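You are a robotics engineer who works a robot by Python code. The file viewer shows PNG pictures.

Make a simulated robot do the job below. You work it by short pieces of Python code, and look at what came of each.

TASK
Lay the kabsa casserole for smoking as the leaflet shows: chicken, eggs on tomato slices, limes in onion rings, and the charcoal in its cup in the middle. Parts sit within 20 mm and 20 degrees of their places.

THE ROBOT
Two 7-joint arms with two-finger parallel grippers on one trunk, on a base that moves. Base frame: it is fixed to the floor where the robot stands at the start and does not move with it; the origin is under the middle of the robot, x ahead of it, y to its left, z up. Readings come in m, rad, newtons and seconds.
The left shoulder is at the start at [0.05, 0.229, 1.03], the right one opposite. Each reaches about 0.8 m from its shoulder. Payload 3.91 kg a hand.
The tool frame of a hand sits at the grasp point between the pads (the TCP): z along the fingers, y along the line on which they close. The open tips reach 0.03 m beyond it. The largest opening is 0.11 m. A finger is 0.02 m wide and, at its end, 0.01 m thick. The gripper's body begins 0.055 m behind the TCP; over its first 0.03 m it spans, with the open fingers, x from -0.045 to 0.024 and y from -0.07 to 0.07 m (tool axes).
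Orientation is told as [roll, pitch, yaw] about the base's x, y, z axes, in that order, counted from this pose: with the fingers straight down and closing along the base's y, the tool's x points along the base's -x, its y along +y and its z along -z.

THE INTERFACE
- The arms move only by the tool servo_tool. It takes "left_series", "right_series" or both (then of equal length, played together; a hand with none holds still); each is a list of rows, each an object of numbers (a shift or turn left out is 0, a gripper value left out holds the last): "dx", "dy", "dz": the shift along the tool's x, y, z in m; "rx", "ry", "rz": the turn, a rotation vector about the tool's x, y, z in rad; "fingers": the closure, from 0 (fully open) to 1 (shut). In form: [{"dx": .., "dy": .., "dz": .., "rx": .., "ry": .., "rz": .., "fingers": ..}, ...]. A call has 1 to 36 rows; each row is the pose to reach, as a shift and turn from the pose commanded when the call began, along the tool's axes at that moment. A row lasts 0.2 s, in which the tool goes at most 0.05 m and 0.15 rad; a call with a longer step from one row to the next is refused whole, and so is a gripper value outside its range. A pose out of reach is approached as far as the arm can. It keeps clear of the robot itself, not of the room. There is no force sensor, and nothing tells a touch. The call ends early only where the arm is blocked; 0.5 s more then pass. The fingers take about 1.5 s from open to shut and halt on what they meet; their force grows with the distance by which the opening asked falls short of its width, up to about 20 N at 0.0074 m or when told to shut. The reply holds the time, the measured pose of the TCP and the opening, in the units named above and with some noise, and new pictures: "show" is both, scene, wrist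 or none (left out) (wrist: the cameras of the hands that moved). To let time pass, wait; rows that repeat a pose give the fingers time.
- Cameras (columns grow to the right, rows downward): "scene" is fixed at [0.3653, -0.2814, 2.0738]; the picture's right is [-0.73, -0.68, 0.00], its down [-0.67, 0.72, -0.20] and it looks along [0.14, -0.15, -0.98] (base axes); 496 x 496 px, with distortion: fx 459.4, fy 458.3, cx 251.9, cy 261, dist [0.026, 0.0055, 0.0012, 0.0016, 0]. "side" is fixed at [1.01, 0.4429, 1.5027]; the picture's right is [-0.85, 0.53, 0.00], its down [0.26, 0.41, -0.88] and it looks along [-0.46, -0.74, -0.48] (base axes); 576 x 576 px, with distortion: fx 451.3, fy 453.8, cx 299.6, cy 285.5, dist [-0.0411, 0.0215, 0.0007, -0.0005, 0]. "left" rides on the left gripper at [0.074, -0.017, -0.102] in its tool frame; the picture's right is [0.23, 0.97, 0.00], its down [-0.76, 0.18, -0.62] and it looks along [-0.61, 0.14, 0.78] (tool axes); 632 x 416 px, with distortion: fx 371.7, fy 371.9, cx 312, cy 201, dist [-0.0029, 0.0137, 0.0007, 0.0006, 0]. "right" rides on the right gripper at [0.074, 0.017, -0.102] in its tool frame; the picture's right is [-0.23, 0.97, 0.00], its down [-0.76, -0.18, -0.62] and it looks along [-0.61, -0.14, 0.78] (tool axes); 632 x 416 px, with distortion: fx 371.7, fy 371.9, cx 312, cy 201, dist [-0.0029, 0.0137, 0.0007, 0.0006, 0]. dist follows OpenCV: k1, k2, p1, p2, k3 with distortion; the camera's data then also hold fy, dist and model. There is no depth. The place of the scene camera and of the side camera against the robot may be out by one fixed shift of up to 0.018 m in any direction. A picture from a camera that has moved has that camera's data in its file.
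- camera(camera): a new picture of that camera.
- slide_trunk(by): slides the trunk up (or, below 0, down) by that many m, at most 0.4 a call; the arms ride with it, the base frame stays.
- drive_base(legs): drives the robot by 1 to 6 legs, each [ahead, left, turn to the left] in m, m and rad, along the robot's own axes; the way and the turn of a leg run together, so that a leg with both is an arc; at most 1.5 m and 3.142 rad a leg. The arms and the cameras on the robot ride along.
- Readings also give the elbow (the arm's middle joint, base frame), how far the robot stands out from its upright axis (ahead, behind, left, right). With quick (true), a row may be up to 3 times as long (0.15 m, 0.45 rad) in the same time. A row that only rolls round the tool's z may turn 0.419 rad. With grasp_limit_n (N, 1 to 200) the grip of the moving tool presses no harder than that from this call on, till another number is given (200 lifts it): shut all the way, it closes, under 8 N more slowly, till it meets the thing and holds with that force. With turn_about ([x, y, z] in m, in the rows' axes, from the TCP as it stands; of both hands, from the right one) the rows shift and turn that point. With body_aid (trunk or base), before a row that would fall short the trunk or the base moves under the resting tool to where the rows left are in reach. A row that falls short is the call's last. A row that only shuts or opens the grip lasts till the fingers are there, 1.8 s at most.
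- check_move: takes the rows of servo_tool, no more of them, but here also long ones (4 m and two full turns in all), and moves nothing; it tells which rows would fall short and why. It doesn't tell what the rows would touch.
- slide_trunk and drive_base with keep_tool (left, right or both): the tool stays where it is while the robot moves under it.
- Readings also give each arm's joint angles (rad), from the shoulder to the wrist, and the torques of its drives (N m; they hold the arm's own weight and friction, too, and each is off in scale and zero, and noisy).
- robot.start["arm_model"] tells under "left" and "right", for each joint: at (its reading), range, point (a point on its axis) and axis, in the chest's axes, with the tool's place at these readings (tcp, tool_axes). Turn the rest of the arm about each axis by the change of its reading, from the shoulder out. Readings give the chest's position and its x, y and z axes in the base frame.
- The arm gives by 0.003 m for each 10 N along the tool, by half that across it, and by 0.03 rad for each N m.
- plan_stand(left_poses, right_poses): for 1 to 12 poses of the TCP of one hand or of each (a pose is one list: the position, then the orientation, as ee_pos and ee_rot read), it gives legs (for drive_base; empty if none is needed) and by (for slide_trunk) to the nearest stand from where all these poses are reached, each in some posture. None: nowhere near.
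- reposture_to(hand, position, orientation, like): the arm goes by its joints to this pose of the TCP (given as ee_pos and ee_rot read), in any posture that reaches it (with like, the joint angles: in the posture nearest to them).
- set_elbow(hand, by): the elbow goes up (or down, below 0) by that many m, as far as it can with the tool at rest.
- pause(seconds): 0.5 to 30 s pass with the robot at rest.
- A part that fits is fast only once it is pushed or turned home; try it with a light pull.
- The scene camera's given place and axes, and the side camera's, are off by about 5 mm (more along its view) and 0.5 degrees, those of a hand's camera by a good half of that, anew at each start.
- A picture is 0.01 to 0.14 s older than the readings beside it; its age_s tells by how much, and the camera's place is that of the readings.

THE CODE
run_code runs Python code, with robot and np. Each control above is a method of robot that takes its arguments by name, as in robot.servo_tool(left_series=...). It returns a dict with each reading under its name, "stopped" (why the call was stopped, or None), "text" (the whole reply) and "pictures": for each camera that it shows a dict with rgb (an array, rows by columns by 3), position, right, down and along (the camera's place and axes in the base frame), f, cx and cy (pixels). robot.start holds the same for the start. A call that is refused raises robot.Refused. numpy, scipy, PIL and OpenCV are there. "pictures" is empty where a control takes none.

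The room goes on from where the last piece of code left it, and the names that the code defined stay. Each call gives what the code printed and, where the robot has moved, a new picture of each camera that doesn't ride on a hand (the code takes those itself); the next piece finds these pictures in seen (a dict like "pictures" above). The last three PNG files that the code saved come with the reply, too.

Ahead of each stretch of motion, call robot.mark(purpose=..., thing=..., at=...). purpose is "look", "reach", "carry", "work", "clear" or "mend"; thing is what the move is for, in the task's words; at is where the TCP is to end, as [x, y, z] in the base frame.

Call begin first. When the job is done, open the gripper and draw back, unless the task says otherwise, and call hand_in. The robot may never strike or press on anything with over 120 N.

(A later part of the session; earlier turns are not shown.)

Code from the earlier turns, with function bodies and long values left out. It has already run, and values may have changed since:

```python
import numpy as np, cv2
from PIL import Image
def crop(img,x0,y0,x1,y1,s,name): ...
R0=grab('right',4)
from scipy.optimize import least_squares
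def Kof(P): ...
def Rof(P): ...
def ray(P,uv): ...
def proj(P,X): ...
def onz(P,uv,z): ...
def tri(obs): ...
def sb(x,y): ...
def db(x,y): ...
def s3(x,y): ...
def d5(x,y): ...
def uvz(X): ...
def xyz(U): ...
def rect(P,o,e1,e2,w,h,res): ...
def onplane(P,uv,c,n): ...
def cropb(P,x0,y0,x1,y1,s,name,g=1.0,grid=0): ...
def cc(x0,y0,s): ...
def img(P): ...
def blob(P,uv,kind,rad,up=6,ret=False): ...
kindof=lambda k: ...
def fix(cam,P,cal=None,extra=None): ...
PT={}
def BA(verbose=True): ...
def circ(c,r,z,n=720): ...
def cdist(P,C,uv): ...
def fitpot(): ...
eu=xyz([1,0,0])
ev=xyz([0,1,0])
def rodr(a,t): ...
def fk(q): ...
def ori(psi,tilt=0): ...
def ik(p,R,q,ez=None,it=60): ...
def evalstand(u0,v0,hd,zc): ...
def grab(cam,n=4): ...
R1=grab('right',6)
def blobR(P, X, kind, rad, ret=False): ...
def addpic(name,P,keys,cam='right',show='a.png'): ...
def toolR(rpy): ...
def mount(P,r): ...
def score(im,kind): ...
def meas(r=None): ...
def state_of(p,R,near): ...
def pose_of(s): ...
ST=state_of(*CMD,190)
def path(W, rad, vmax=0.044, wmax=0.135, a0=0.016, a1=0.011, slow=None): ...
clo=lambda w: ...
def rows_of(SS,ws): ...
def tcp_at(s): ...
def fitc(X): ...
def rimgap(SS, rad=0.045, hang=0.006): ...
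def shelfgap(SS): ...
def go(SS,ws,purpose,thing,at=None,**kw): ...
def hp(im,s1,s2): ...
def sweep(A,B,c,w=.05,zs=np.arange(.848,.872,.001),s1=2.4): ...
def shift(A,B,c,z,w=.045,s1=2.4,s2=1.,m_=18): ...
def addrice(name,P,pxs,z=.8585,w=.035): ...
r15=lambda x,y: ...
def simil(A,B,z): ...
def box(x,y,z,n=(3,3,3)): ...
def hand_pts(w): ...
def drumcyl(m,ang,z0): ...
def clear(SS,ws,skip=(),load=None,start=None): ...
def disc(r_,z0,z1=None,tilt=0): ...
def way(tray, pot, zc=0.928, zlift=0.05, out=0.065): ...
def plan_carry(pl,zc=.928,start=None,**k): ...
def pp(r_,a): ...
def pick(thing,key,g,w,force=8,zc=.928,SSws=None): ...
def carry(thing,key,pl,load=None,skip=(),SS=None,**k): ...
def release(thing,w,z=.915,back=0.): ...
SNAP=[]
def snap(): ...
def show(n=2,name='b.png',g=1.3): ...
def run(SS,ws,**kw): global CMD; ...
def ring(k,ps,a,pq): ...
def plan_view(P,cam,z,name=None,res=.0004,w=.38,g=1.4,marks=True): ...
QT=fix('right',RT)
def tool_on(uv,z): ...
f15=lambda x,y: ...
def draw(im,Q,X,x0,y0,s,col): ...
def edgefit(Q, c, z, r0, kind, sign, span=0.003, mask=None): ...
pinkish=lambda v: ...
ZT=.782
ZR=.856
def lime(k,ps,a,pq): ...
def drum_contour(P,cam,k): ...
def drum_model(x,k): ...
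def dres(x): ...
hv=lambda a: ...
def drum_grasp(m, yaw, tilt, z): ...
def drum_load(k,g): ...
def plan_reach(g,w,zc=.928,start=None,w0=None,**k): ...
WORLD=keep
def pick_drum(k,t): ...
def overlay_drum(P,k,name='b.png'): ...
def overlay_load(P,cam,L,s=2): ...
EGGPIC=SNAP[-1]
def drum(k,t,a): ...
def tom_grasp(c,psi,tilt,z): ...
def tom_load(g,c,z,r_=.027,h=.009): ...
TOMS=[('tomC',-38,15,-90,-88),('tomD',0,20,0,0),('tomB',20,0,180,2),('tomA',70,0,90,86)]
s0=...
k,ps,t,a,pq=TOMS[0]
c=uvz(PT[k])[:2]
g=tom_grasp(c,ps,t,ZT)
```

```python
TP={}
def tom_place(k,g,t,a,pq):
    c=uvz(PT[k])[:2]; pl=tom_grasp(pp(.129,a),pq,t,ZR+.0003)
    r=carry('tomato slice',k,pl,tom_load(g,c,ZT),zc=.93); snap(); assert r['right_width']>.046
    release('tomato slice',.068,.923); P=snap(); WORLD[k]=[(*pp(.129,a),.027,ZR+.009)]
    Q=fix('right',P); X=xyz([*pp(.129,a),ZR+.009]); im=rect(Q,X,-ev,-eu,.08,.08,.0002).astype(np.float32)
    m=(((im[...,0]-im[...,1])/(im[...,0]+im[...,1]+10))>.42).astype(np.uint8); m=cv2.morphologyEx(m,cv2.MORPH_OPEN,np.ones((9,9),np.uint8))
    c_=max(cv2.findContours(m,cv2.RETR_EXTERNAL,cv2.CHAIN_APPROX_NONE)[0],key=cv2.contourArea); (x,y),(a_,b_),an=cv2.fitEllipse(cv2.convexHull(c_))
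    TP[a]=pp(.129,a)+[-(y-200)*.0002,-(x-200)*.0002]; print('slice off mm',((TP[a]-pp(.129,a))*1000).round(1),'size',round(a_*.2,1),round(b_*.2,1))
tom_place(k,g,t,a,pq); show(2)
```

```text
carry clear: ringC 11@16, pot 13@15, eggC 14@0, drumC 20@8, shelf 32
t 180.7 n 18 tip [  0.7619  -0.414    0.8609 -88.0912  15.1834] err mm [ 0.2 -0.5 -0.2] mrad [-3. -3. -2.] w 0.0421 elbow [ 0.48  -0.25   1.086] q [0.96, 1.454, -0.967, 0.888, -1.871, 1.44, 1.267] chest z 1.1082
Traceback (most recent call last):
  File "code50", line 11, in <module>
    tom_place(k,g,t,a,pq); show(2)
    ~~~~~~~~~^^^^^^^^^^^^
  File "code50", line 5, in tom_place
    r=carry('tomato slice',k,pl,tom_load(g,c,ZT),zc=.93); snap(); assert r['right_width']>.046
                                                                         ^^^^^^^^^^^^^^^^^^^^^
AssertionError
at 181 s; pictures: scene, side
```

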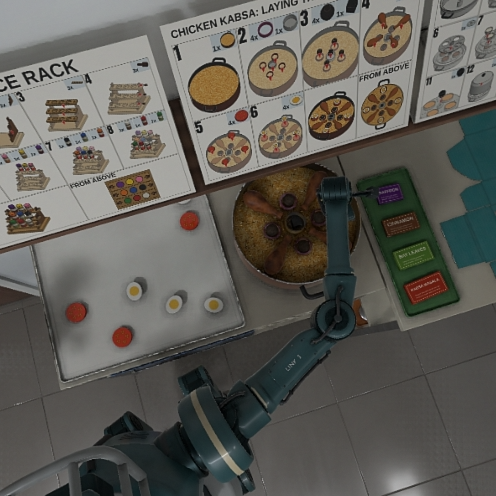

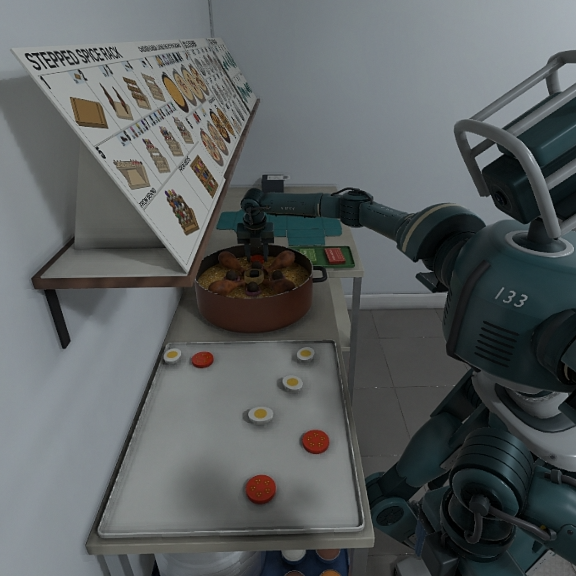

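```python
show(2); cropb(grab('side',3),205,230,305,300,12,'a.png',1.8)
```

```text
at 181 s; pictures: b.png, a.png
```

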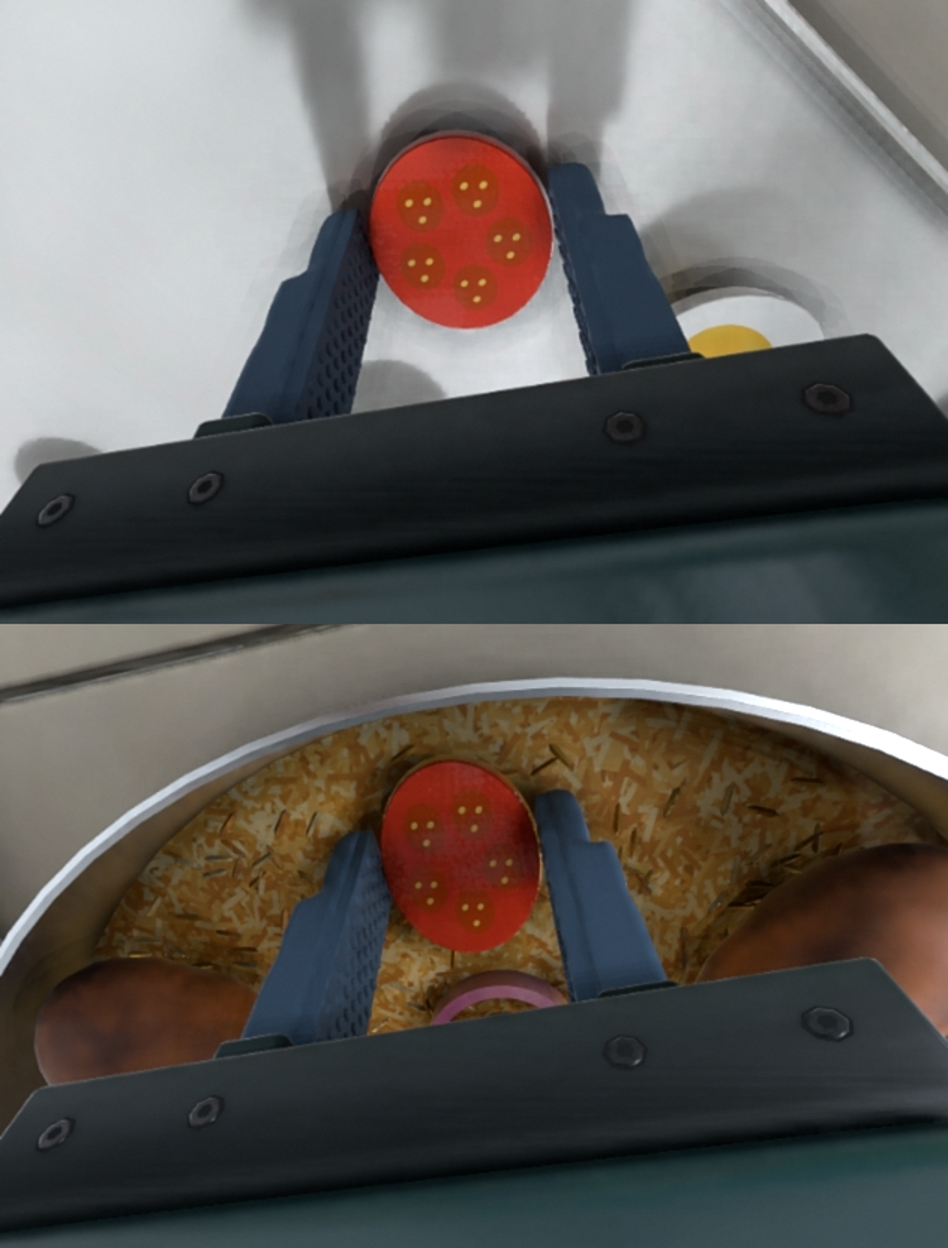

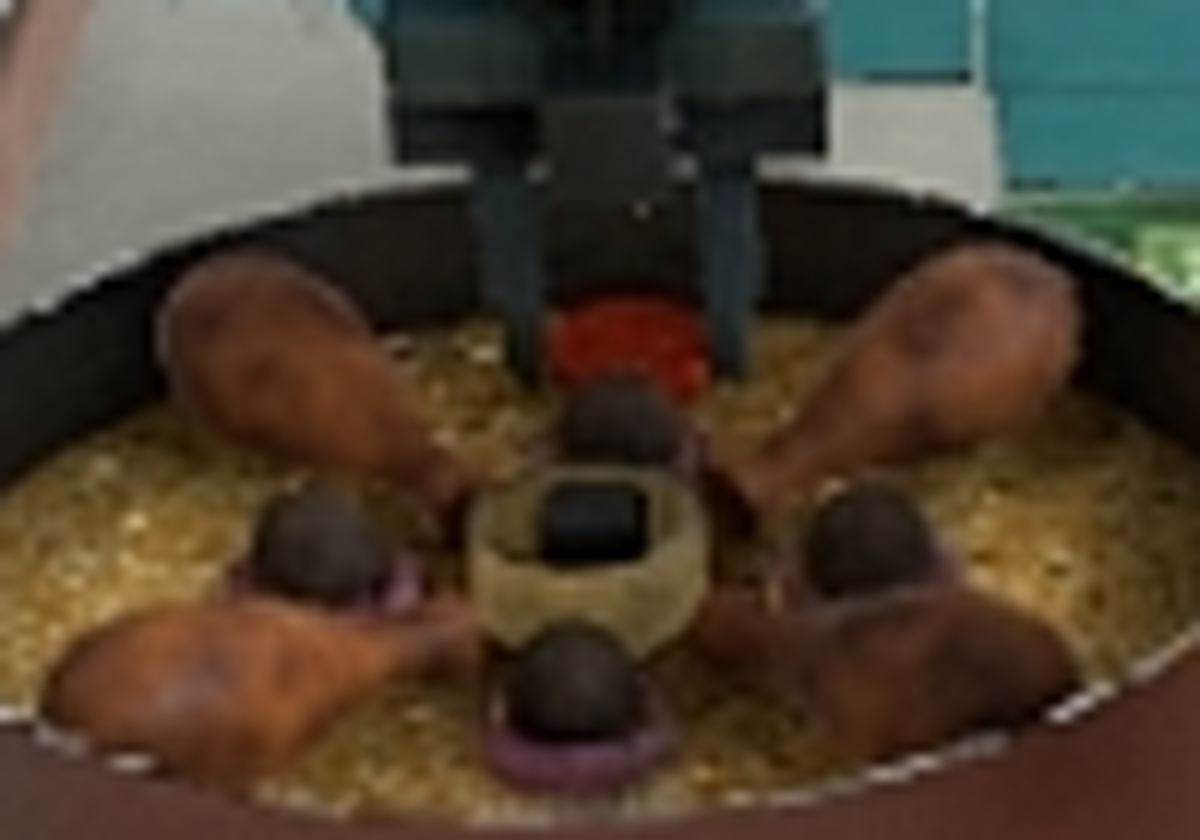

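```python
def tom_measure(P,a):
    Q=fix('right',P); X=xyz([*pp(.129,a),ZR+.009]); im=rect(Q,X,-ev,-eu,.08,.08,.0002).astype(np.float32)
    m=(((im[...,0]-im[...,1])/(im[...,0]+im[...,1]+10))>.42).astype(np.uint8); m=cv2.morphologyEx(m,cv2.MORPH_OPEN,np.ones((9,9),np.uint8))
    c_=max(cv2.findContours(m,cv2.RETR_EXTERNAL,cv2.CHAIN_APPROX_NONE)[0],key=cv2.contourArea); (x,y),(a_,b_),an=cv2.fitEllipse(cv2.convexHull(c_))
    TP[a]=pp(.129,a)+[-(y-200)*.0002,-(x-200)*.0002]; print('slice off mm',((TP[a]-pp(.129,a))*1000).round(1),'size',round(a_*.2,1),round(b_*.2,1))
release('tomato slice',.069,.923); P=snap(); WORLD[k]=[(*pp(.129,a),.027,ZR+.009)]; tom_measure(P,a); show(1)
cropb(grab('side',3),205,230,305,300,12,'a.png',1.8)
```

```text
t 182.6 n 5 tip [  0.7615  -0.4136   0.9235 -88.0912  15.1834] err mm [-0.2 -0.   0.5] mrad [-3. -3. -2.] w 0.069 elbow [ 0.479 -0.246  1.099] q [1.108, 1.454, -0.887, 0.894, -2.002, 1.62, 1.213] chest z 1.1082
slice off mm [1.7 1. ] size 47.2 52.8
at 183 s; pictures: scene, side, b.png, a.png
```

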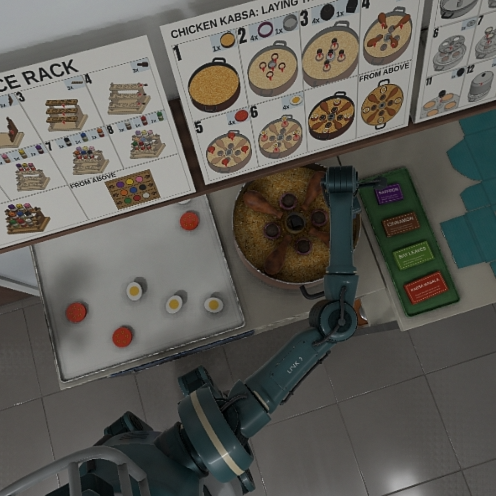

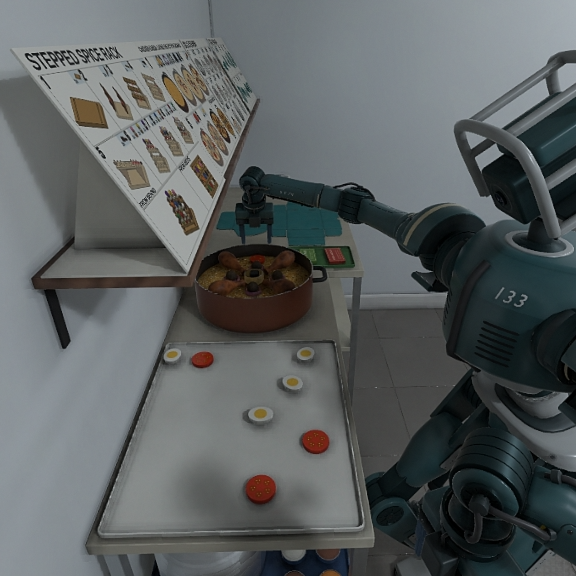

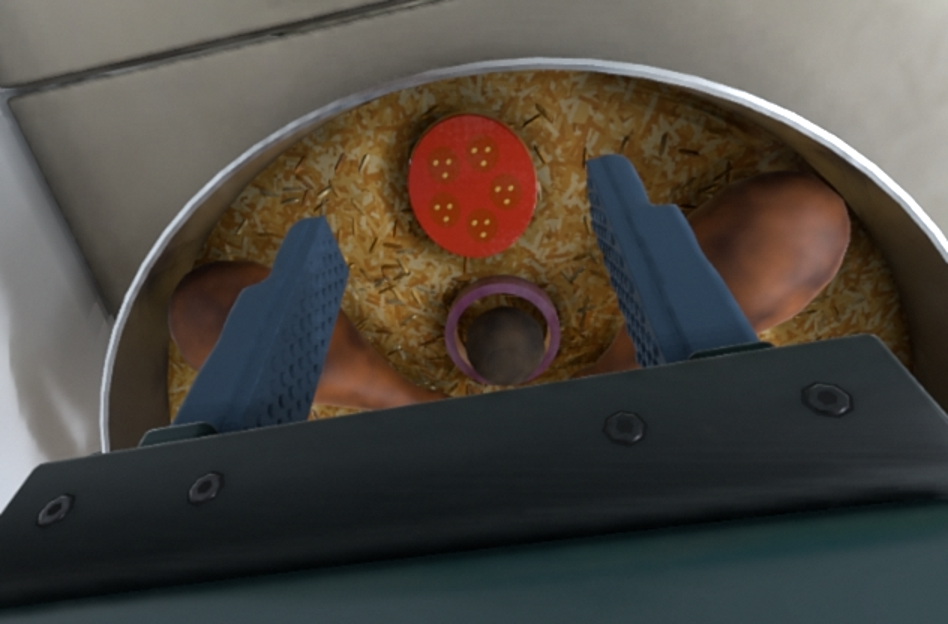

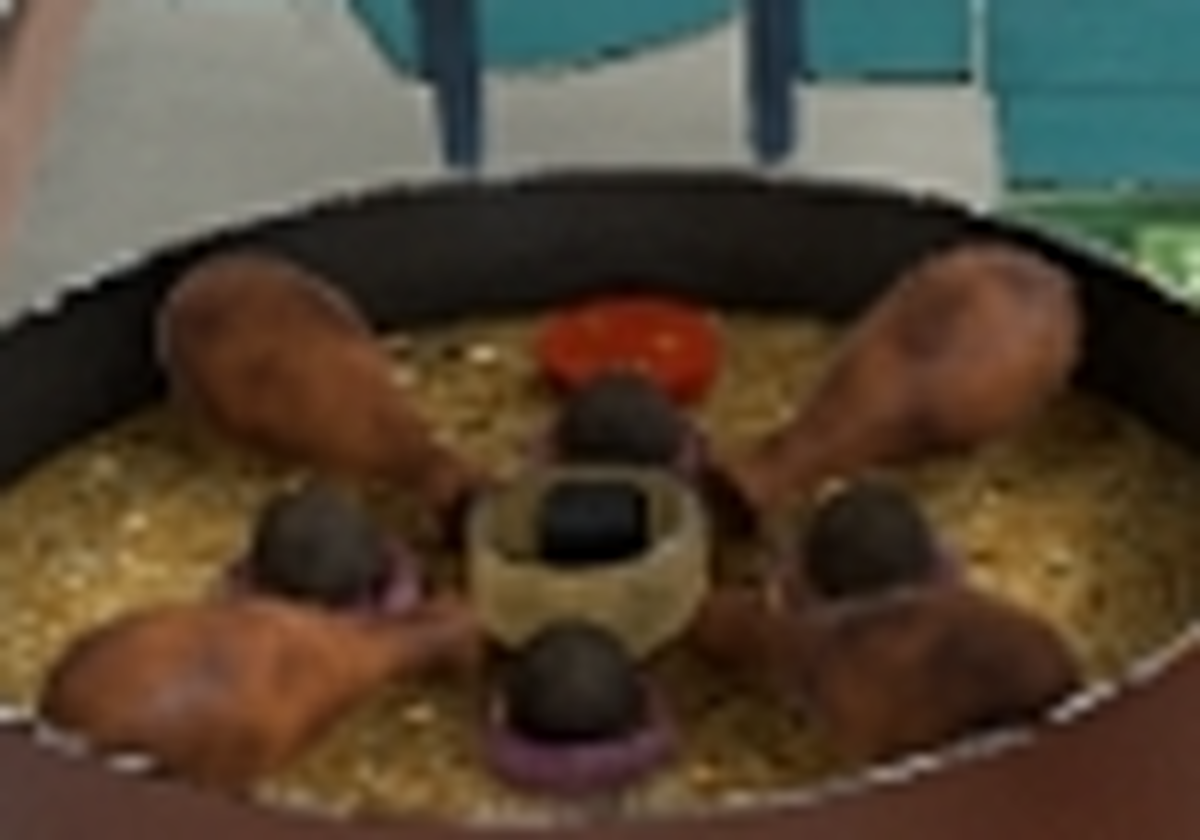

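```python
k,ps,t,a,pq=TOMS[1]; c=uvz(PT[k])[:2]; g=tom_grasp(c,ps,t,ZT)
r=pick('tomato slice',k,g,.069,force=2,zc=.93); snap(); show(1)
S2=grab('scene',6); plan_view(S2,'scene',ZR+.012,'a.png')
```

```text
reach clear: trayrim 13@17, drumB 17@6, drumA 21@2, pot 21@11, shelf 32
t 187.9 n 19 tip [ 0.8779 -0.0044  0.7873 -0.0892 19.9962] err mm [-1.1 -0.7 -0.2] mrad [ 5.  0. -2.] w 0.0538 elbow [ 0.556 -0.173  1.014] q [0.939, 1.033, -1.031, 1.487, -2.098, 1.251, 0.71] chest z 1.1083
at 188 s; pictures: scene, side, b.png, a.png
```

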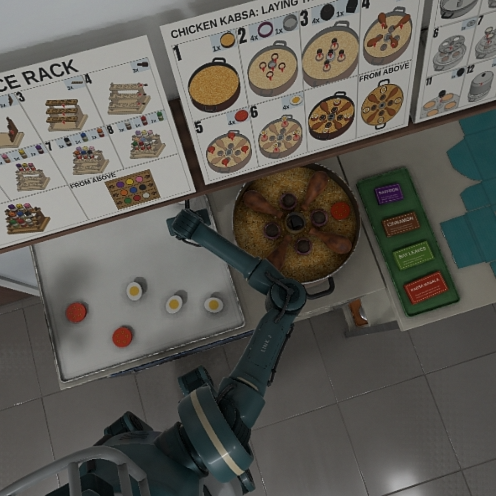

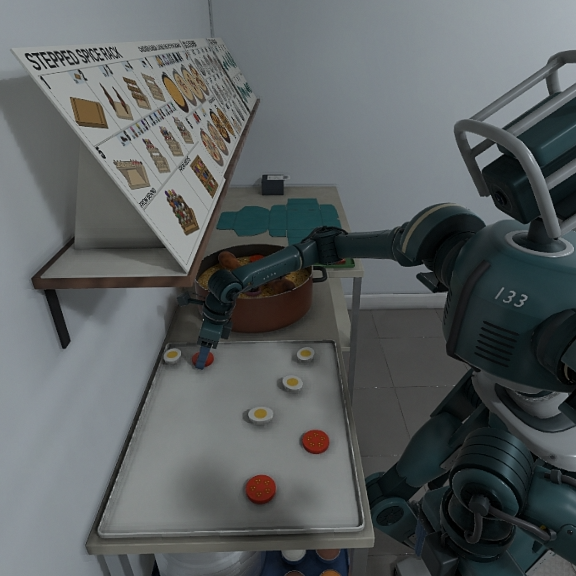

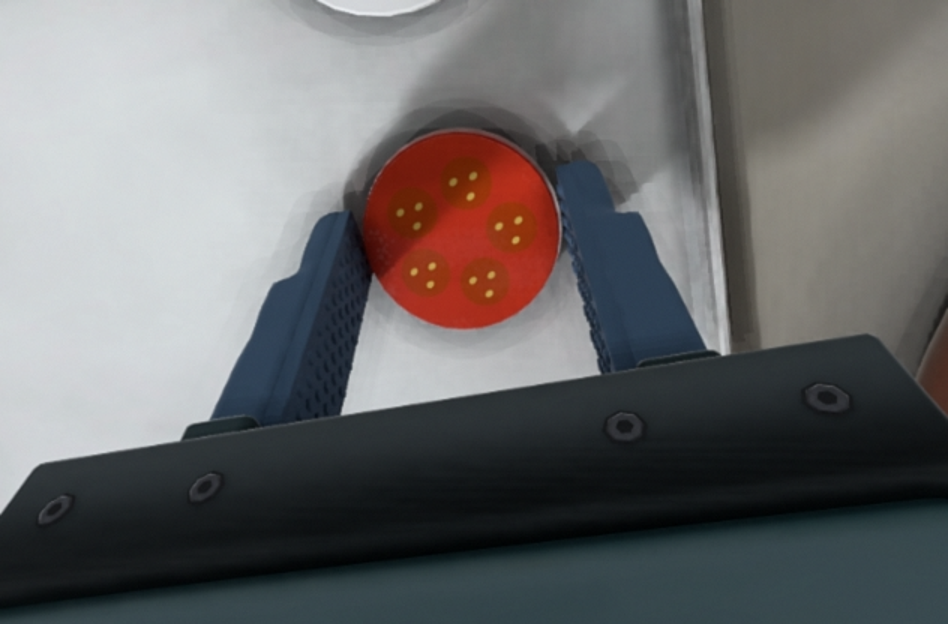

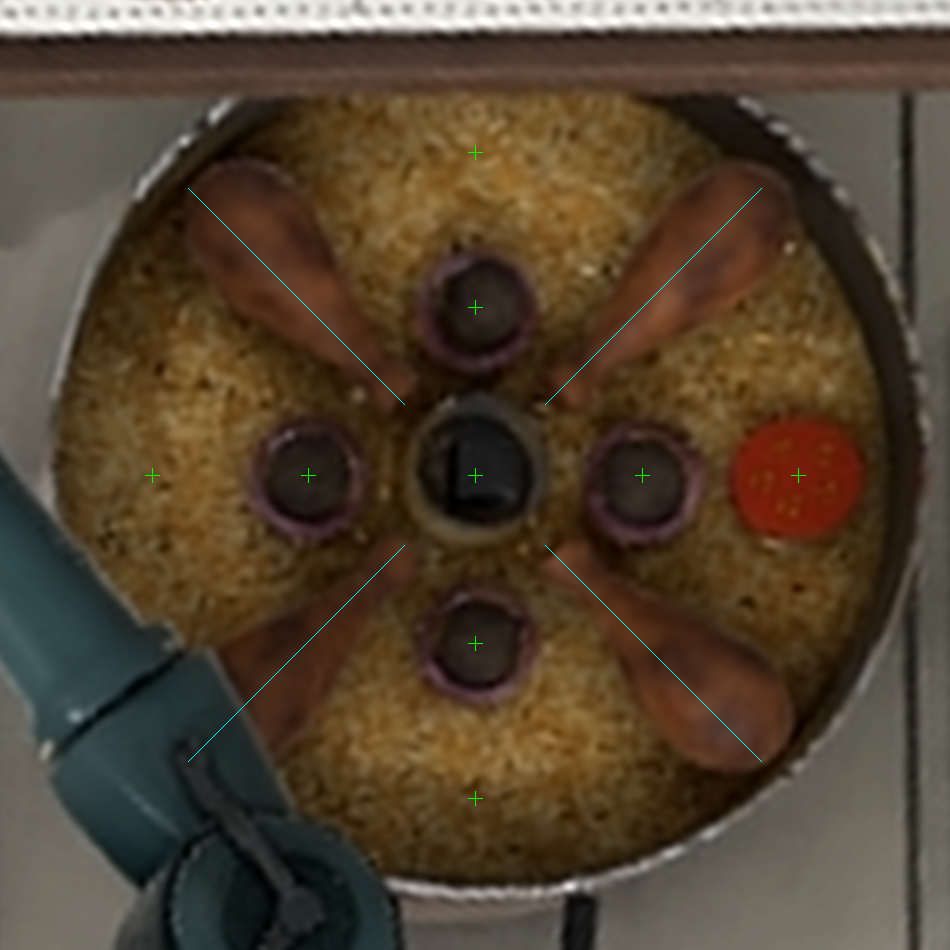

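```python
def tom_place(k,g,t,a,pq):
    c=uvz(PT[k])[:2]; pl=tom_grasp(pp(.129,a),pq,t,ZR+.0003)
    r=carry('tomato slice',k,pl,tom_load(g,c,ZT),zc=.93); snap(); assert r['right_width']>.047
    release('tomato slice',.069,.923); P=snap(); WORLD[k]=[(*pp(.129,a),.027,ZR+.009)]; tom_measure(P,a)
tom_place(k,g,t,a,pq); show(2)
```

```text
carry clear: ringA 11@12, pot 13@11, drumB 18@6, limeB 19@11, shelf 33
t 191.1 n 14 tip [ 0.8947 -0.2808  0.8619  0.0614 19.8243] err mm [1.2 1.3 0.1] mrad [1. 3. 1.] w 0.0491 elbow [ 0.524 -0.216  1.06 ] q [1.028, 1.244, -0.855, 0.867, -1.768, 1.269, -0.162] chest z 1.1083
t 192.9 n 5 tip [ 0.8945 -0.283   0.9249  0.2529 19.9389] err mm [ 0.9 -0.9  1.9] mrad [2. 1. 4.] w 0.0692 elbow [ 0.532 -0.218  1.079] q [1.187, 1.248, -0.838, 0.871, -1.845, 1.426, -0.166] chest z 1.1083
slice off mm [1.  0.6] size 51.3 52.8
at 193 s; pictures: scene, side, b.png
```

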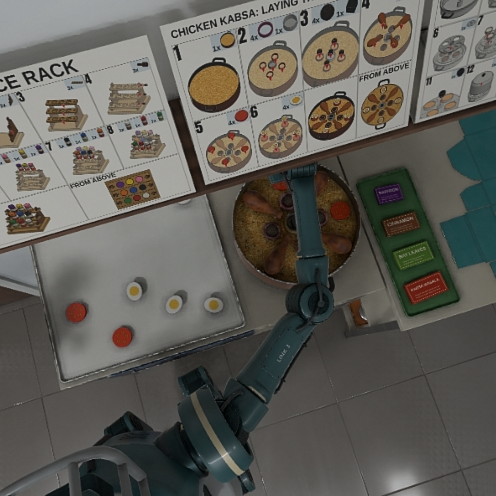

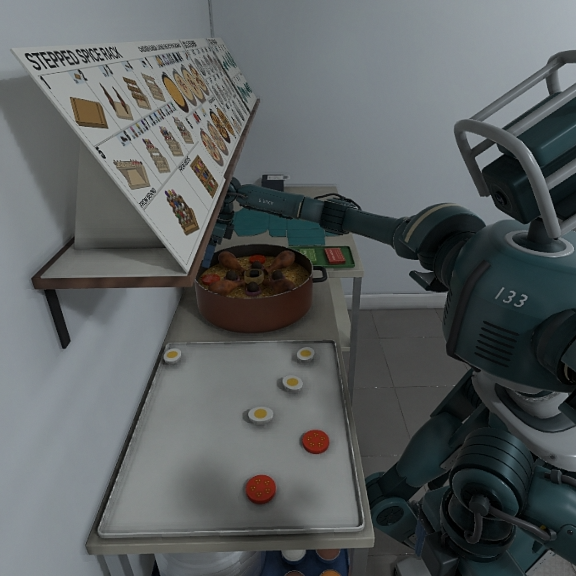

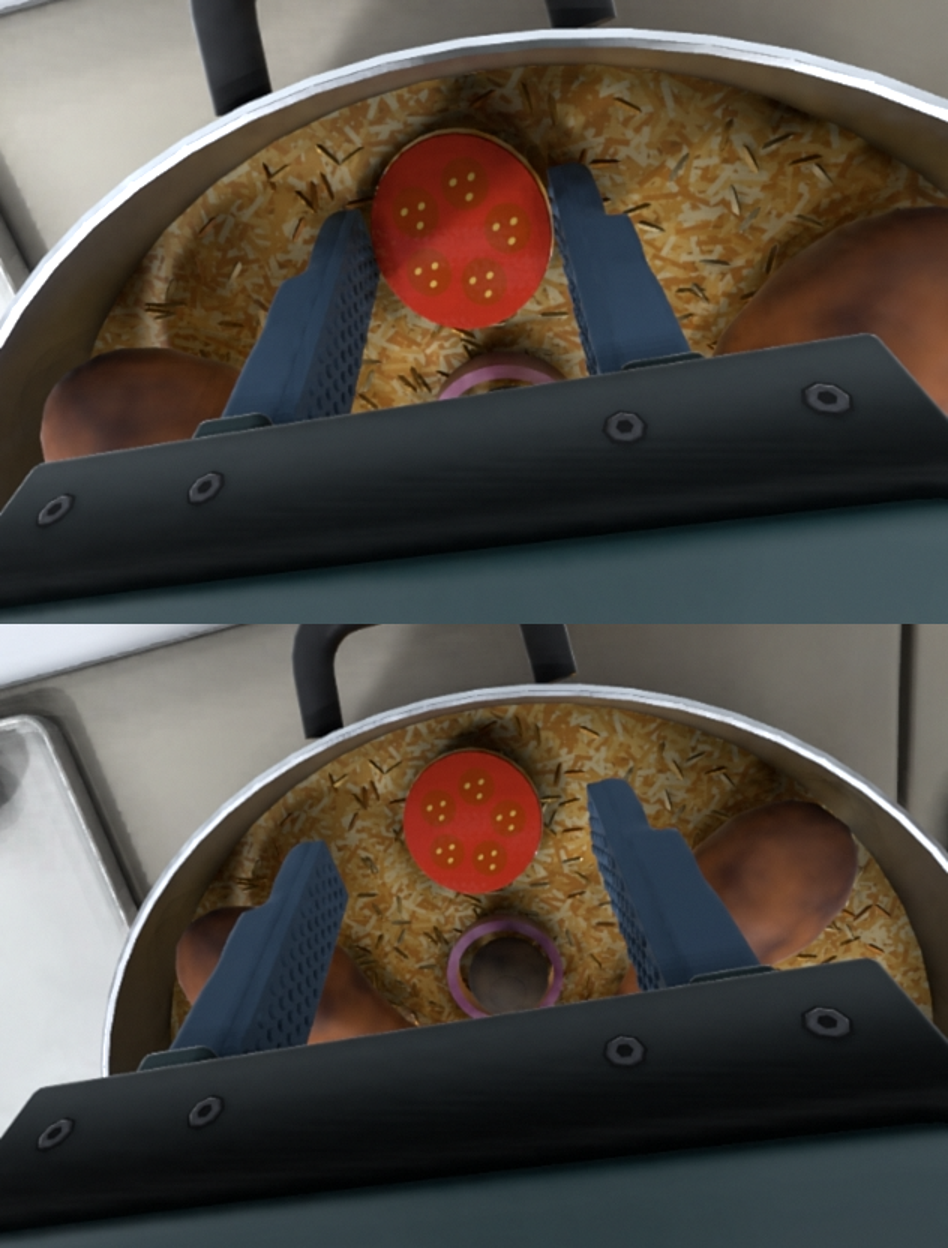

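```python
for k,ps,t,a,pq in TOMS[2:]:
    c=uvz(PT[k])[:2]; g=tom_grasp(c,ps,t,ZT)
    r=pick('tomato slice',k,g,.069,force=2,zc=.93); snap(); assert .048<r['right_width']<.0555 and uvz(r['right_elbow'])[2]>.985
    tom_place(k,g,t,a,pq)
show(6)
```

```text
reach clear: drumB 15@1, pot 26@4, trayrim 36@19, drumA 36@0, shelf 31
t 199.0 n 21 tip [ 0.6077  0.26    0.785  19.6371  0.2292] err mm [-0.3  0.6  0.2] mrad [ 1. -4. -6.] w 0.0531 elbow [ 0.62  -0.043  0.982] q [1.089, 0.553, -1.382, 1.993, -1.976, 1.663, 1.328] chest z 1.1074
Traceback (most recent call last):
  File "code55", line 4, in <module>
    r=pick('tomato slice',k,g,.069,force=2,zc=.93); snap(); assert .048<r['right_width']<.0555 and uvz(r['right_elbow'])[2]>.985
                                                                   ^^^^^^^^^^^^^^^^^^^^^^^^^^^^^^^^^^^^^^^^^^^^^^^^^^^^^^^^^^^^^
AssertionError
at 199 s; pictures: scene, side
```

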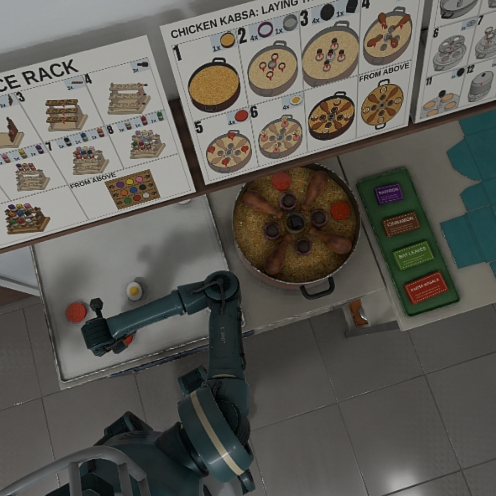

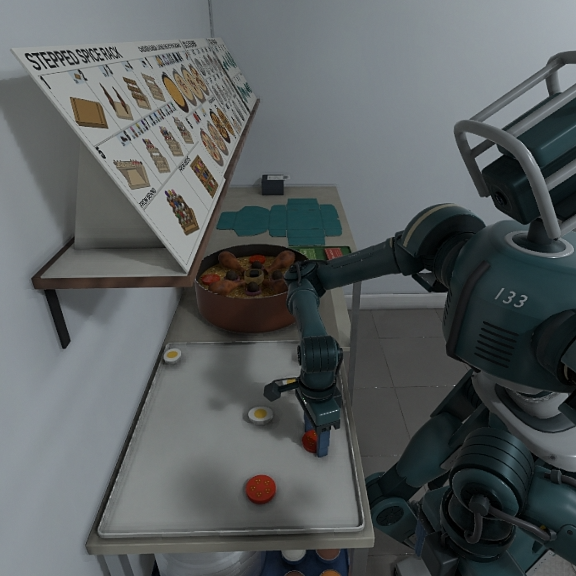

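```python
tom_place(k,g,t,a,pq)
k,ps,t,a,pq=TOMS[3]; c=uvz(PT[k])[:2]; g=tom_grasp(c,ps,t,ZT)
r=pick('tomato slice',k,g,.069,force=2,zc=.93); snap(); assert .048<r['right_width']<.0555
tom_place(k,g,t,a,pq)
show(6)
```

```text
carry clear: ringB 11@17, pot 13@15, limeC 19@16, drumC 21@12, shelf 120
t 203.3 n 19 tip [ 0.6326 -0.2806  0.8586  1.7605  0.1719] err mm [ 0.   1.6 -0.5] mrad [-2. -3. -4.] w 0.0522 elbow [ 0.341 -0.277  1.155] q [1.119, 1.967, -1.398, 1.733, -1.44, 1.3, 0.023] chest z 1.1078
t 204.8 n 5 tip [ 0.6321 -0.2823  0.9215  1.7605  0.1719] err mm [-0.5 -0.1 -1.5] mrad [-2. -3. -4.] w 0.0696 elbow [ 0.332 -0.276  1.156] q [1.138, 1.998, -1.216, 1.731, -1.405, 1.499, 0.017] chest z 1.1049
slice off mm [-0.1  0.6] size 50.5 55.5
reach clear: drumC 19@2, pot 27@2, drumD 36@0, trayrim 43@20, shelf 94
t 211.6 n 22 tip [ 0.7119  0.3658  0.7849 69.8395  0.2292] err mm [0.1 0.6 0.1] mrad [ 5.  1. -3.] w 0.0511 elbow [0.635 0.074 1.005] q [1.232, 0.194, -1.395, 1.306, -1.915, 1.581, 0.15] chest z 1.1064
carry clear: pot 11@15, ringD 12@17, limeD 19@16, drumB 31@16, shelf 23
t 215.8 n 19 tip [ 0.7635 -0.1512  0.8589 86.1116  0.2292] err mm [ 2.   1.8 -0.2] mrad [4. 3. 2.] w 0.049 elbow [ 0.478 -0.248  1.09 ] q [1.133, 1.463, -1.173, 1.578, -1.613, 1.536, -1.107] chest z 1.1064
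t 217.3 n 5 tip [ 0.7631 -0.152   0.9234 86.1116  0.2292] err mm [1.7 1.1 0.4] mrad [4. 3. 2.] w 0.069 elbow [ 0.483 -0.251  1.097] q [1.232, 1.457, -1.079, 1.574, -1.606, 1.728, -1.107] chest z 1.1064
slice off mm [1.1 1.5] size 50.2 53.0
at 217 s; pictures: scene, side, b.png
```

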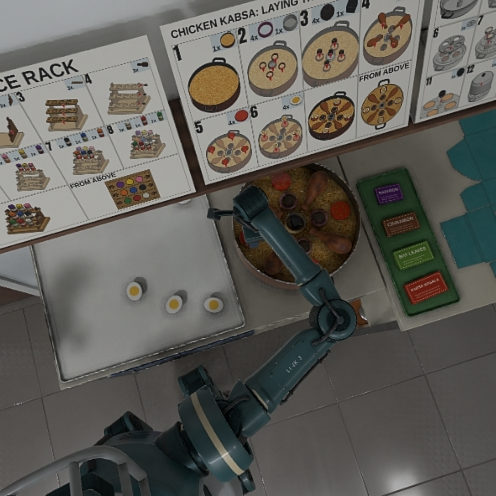

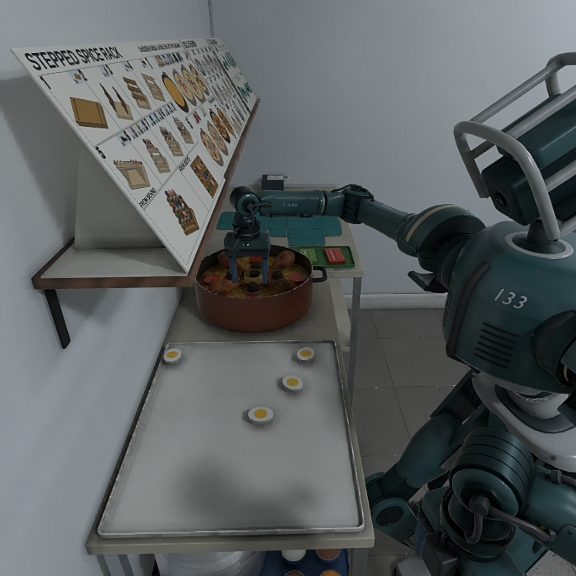

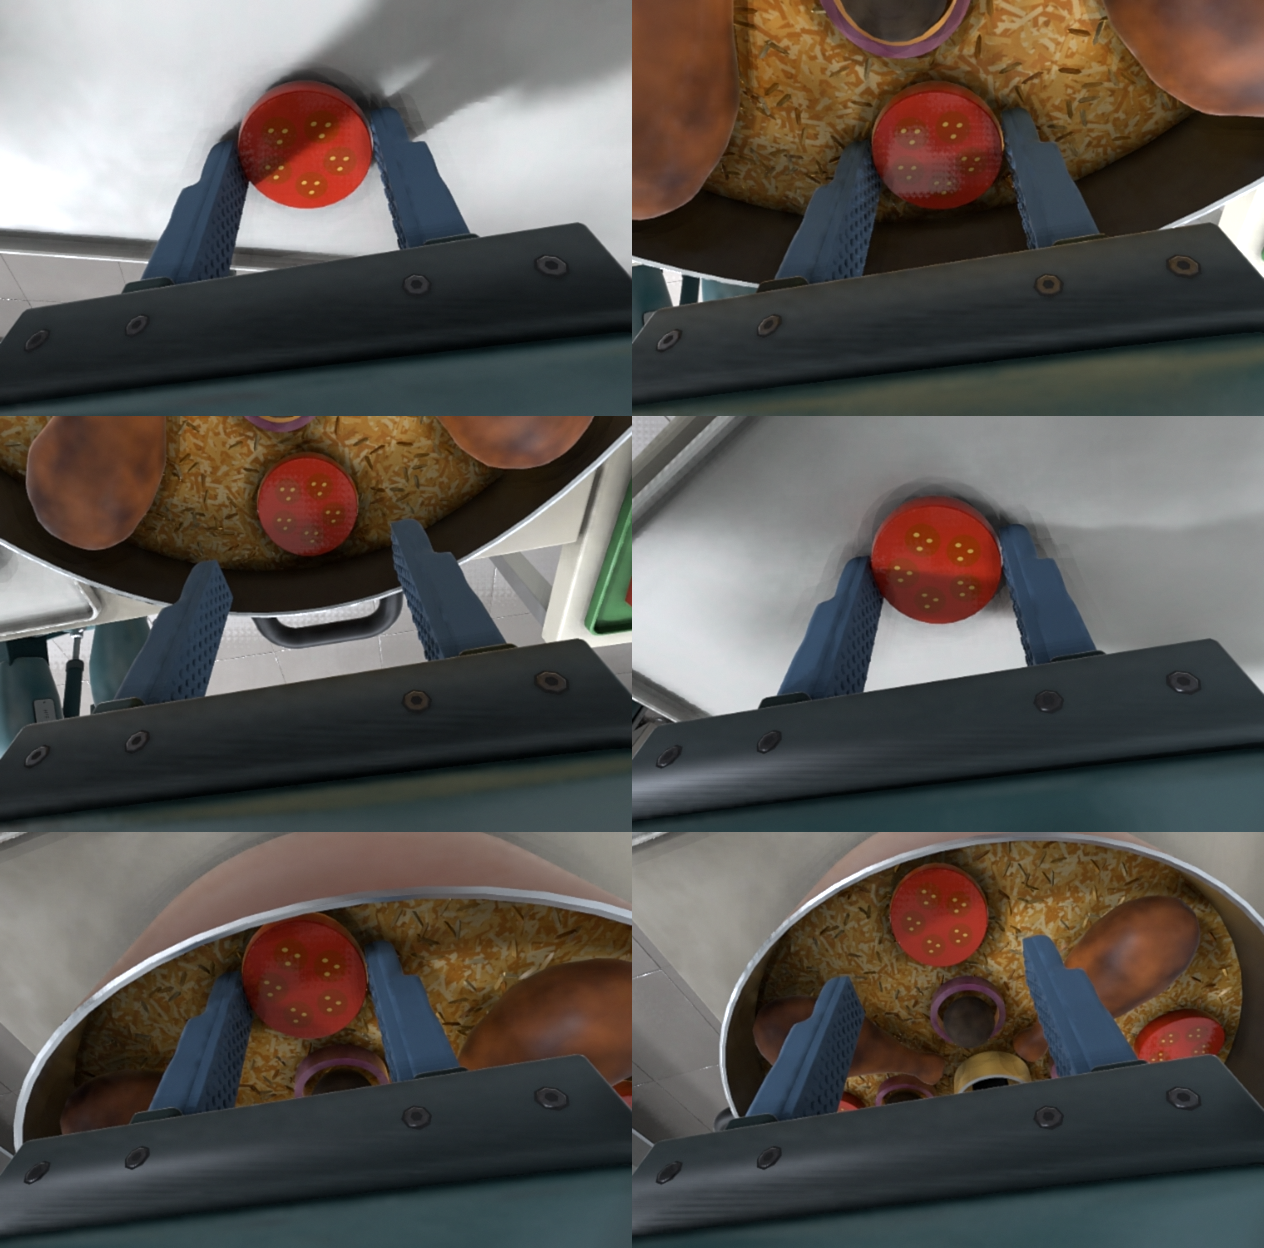

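```python
def eggfit(P,cam,c,z):
    Q=fix(cam,P); res=.0002; im=rect(Q,xyz([*c,z]),-ev,-eu,.08,.08,res)[:400,:400].astype(np.float32)
    s=score(im,'egg'); m=(cv2.GaussianBlur(s,(0,0),2)>.22).astype(np.uint8); m[np.hypot(*(np.mgrid[:400,:400]-200))>130]=0
    cs=max(cv2.findContours(m,cv2.RETR_EXTERNAL,cv2.CHAIN_APPROX_NONE)[0],key=cv2.contourArea); (x,y),(a_,b_),_=cv2.fitEllipse(cs)
    g=cv2.GaussianBlur(im.mean(2),(0,0),1.5); E=[]; rs=np.arange(92,145,.5)
    for t in np.linspace(0,2*np.pi,90,endpoint=False):
        v=cv2.remap(g,(x+rs*np.cos(t))[None].astype(np.float32),(y+rs*np.sin(t))[None].astype(np.float32),cv2.INTER_LINEAR)[0]; j=np.argmax(-np.gradient(v)); E.append((t,rs[j]))
    E=np.array(E); f=lambda p: p[0]*p[1]/np.hypot(p[1]*np.cos(E[:,0]-p[2]),p[0]*np.sin(E[:,0]-p[2]))-E[:,1]
    p=min((least_squares(f,[130,105,t0],loss='cauchy',f_scale=2) for t0 in(0,.8,1.6,2.4)),key=lambda s:s.cost).x
    if p[1]>p[0]: p=np.array([p[1],p[0],p[2]+np.pi/2])
    ang=np.degrees(np.arctan2(-np.cos(p[2]),-np.sin(p[2]))); ang=(ang+90)%180-90
    vis=np.clip(im*1.2,0,255).astype(np.uint8).copy(); cv2.ellipse(vis,((x,y),(2*p[0],2*p[1]),np.degrees(p[2])),(0,255,0),1)
    cc_=np.array([c[0]-(y-200)*res,c[1]-(x-200)*res]); print('centre',cc_.round(4),'axes',(2*p[:2]*res).round(4),'angle',round(ang,1),'yolk',round(a_*res,4),round(b_*res,4)); return cc_,ang,vis
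S3=grab('scene',8); D3=grab('side',8); V=[]
for k,P,cam in[('eggA',R1,'right'),('eggA',S3,'scene'),('eggB',R0,'right'),('eggB',S3,'scene'),('eggC',SNAP[16],'right'),('eggC',S3,'scene'),('eggD',EGGPIC,'right'),('eggD',D3,'side')]:
    print(k,cam,end=' '); V.append(eggfit(P,cam,uvz(PT[k])[:2],.8025)[2])
Image.fromarray(np.vstack([np.hstack(V[:4]),np.hstack(V[4:])])).save('a.png')
im=rect(fix('right',EGGPIC),xyz([.95,0,.781]),-ev,-eu,.26,.2,.0002)
for u_ in(.98,.99,1.,1.01): cv2.line(im,(0,int(500-(u_-.95)/.0002)),(200,int(500-(u_-.95)/.0002)),(255,0,0),1)
Image.fromarray(im).save('b.png')
P=SNAP[-3]; im=cropb(P,225,65,385,225,6,None,1.5); a_=np.linspace(0,2*np.pi,100)
top=[np.array(p) for p in[(240,143),(304,88),(370,143),(305,207)]]
for z in(.021,.024,.026): print(z,fitc(tool_on(top,z)))
c_,ro=fitc(tool_on(top,.024))
for z,col in[(.024,(0,255,0)),(.033,(255,255,0))]: draw(im,QT,np.c_[c_[0]+ro*np.cos(a_),c_[1]+ro*np.sin(a_),np.full(100,z)],225,65,6,col)
Image.fromarray(im).save('c.png')
```

```text
eggA right centre [0.7197 0.1954] axes [0.052  0.0416] angle -1.6 yolk 0.0255 0.0256
eggA scene centre [0.7205 0.1948] axes [0.052  0.0418] angle -1.1 yolk 0.0249 0.0252
eggB right centre [0.6537 0.0992] axes [0.0519 0.0414] angle -50.5 yolk 0.0249 0.0253
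eggB scene centre [0.6529 0.0988] axes [0.0521 0.0414] angle -48.6 yolk 0.025 0.0251
eggC right centre [ 0.6201 -0.0051] axes [0.0521 0.0417] angle 64.4 yolk 0.0262 0.0264
eggC scene centre [ 0.6195 -0.0059] axes [0.0522 0.0411] angle 64.6 yolk 0.025 0.0253
eggD right centre [ 0.949  -0.0065] axes [0.0521 0.0419] angle -89.8 yolk 0.0258 0.0259
eggD side centre [ 0.9501 -0.0071] axes [0.0538 0.0427] angle -80.5 yolk 0.0241 0.0249
0.021 (array([ 0.0022, -0.0001]), np.float64(0.025431557537794462))
0.024 (array([ 0.0005, -0.0005]), np.float64(0.026055019266057362))
0.026 (array([-0.0007, -0.0008]), np.float64(0.026470660418232615))
at 217 s; pictures: a.png, b.png, c.png
```

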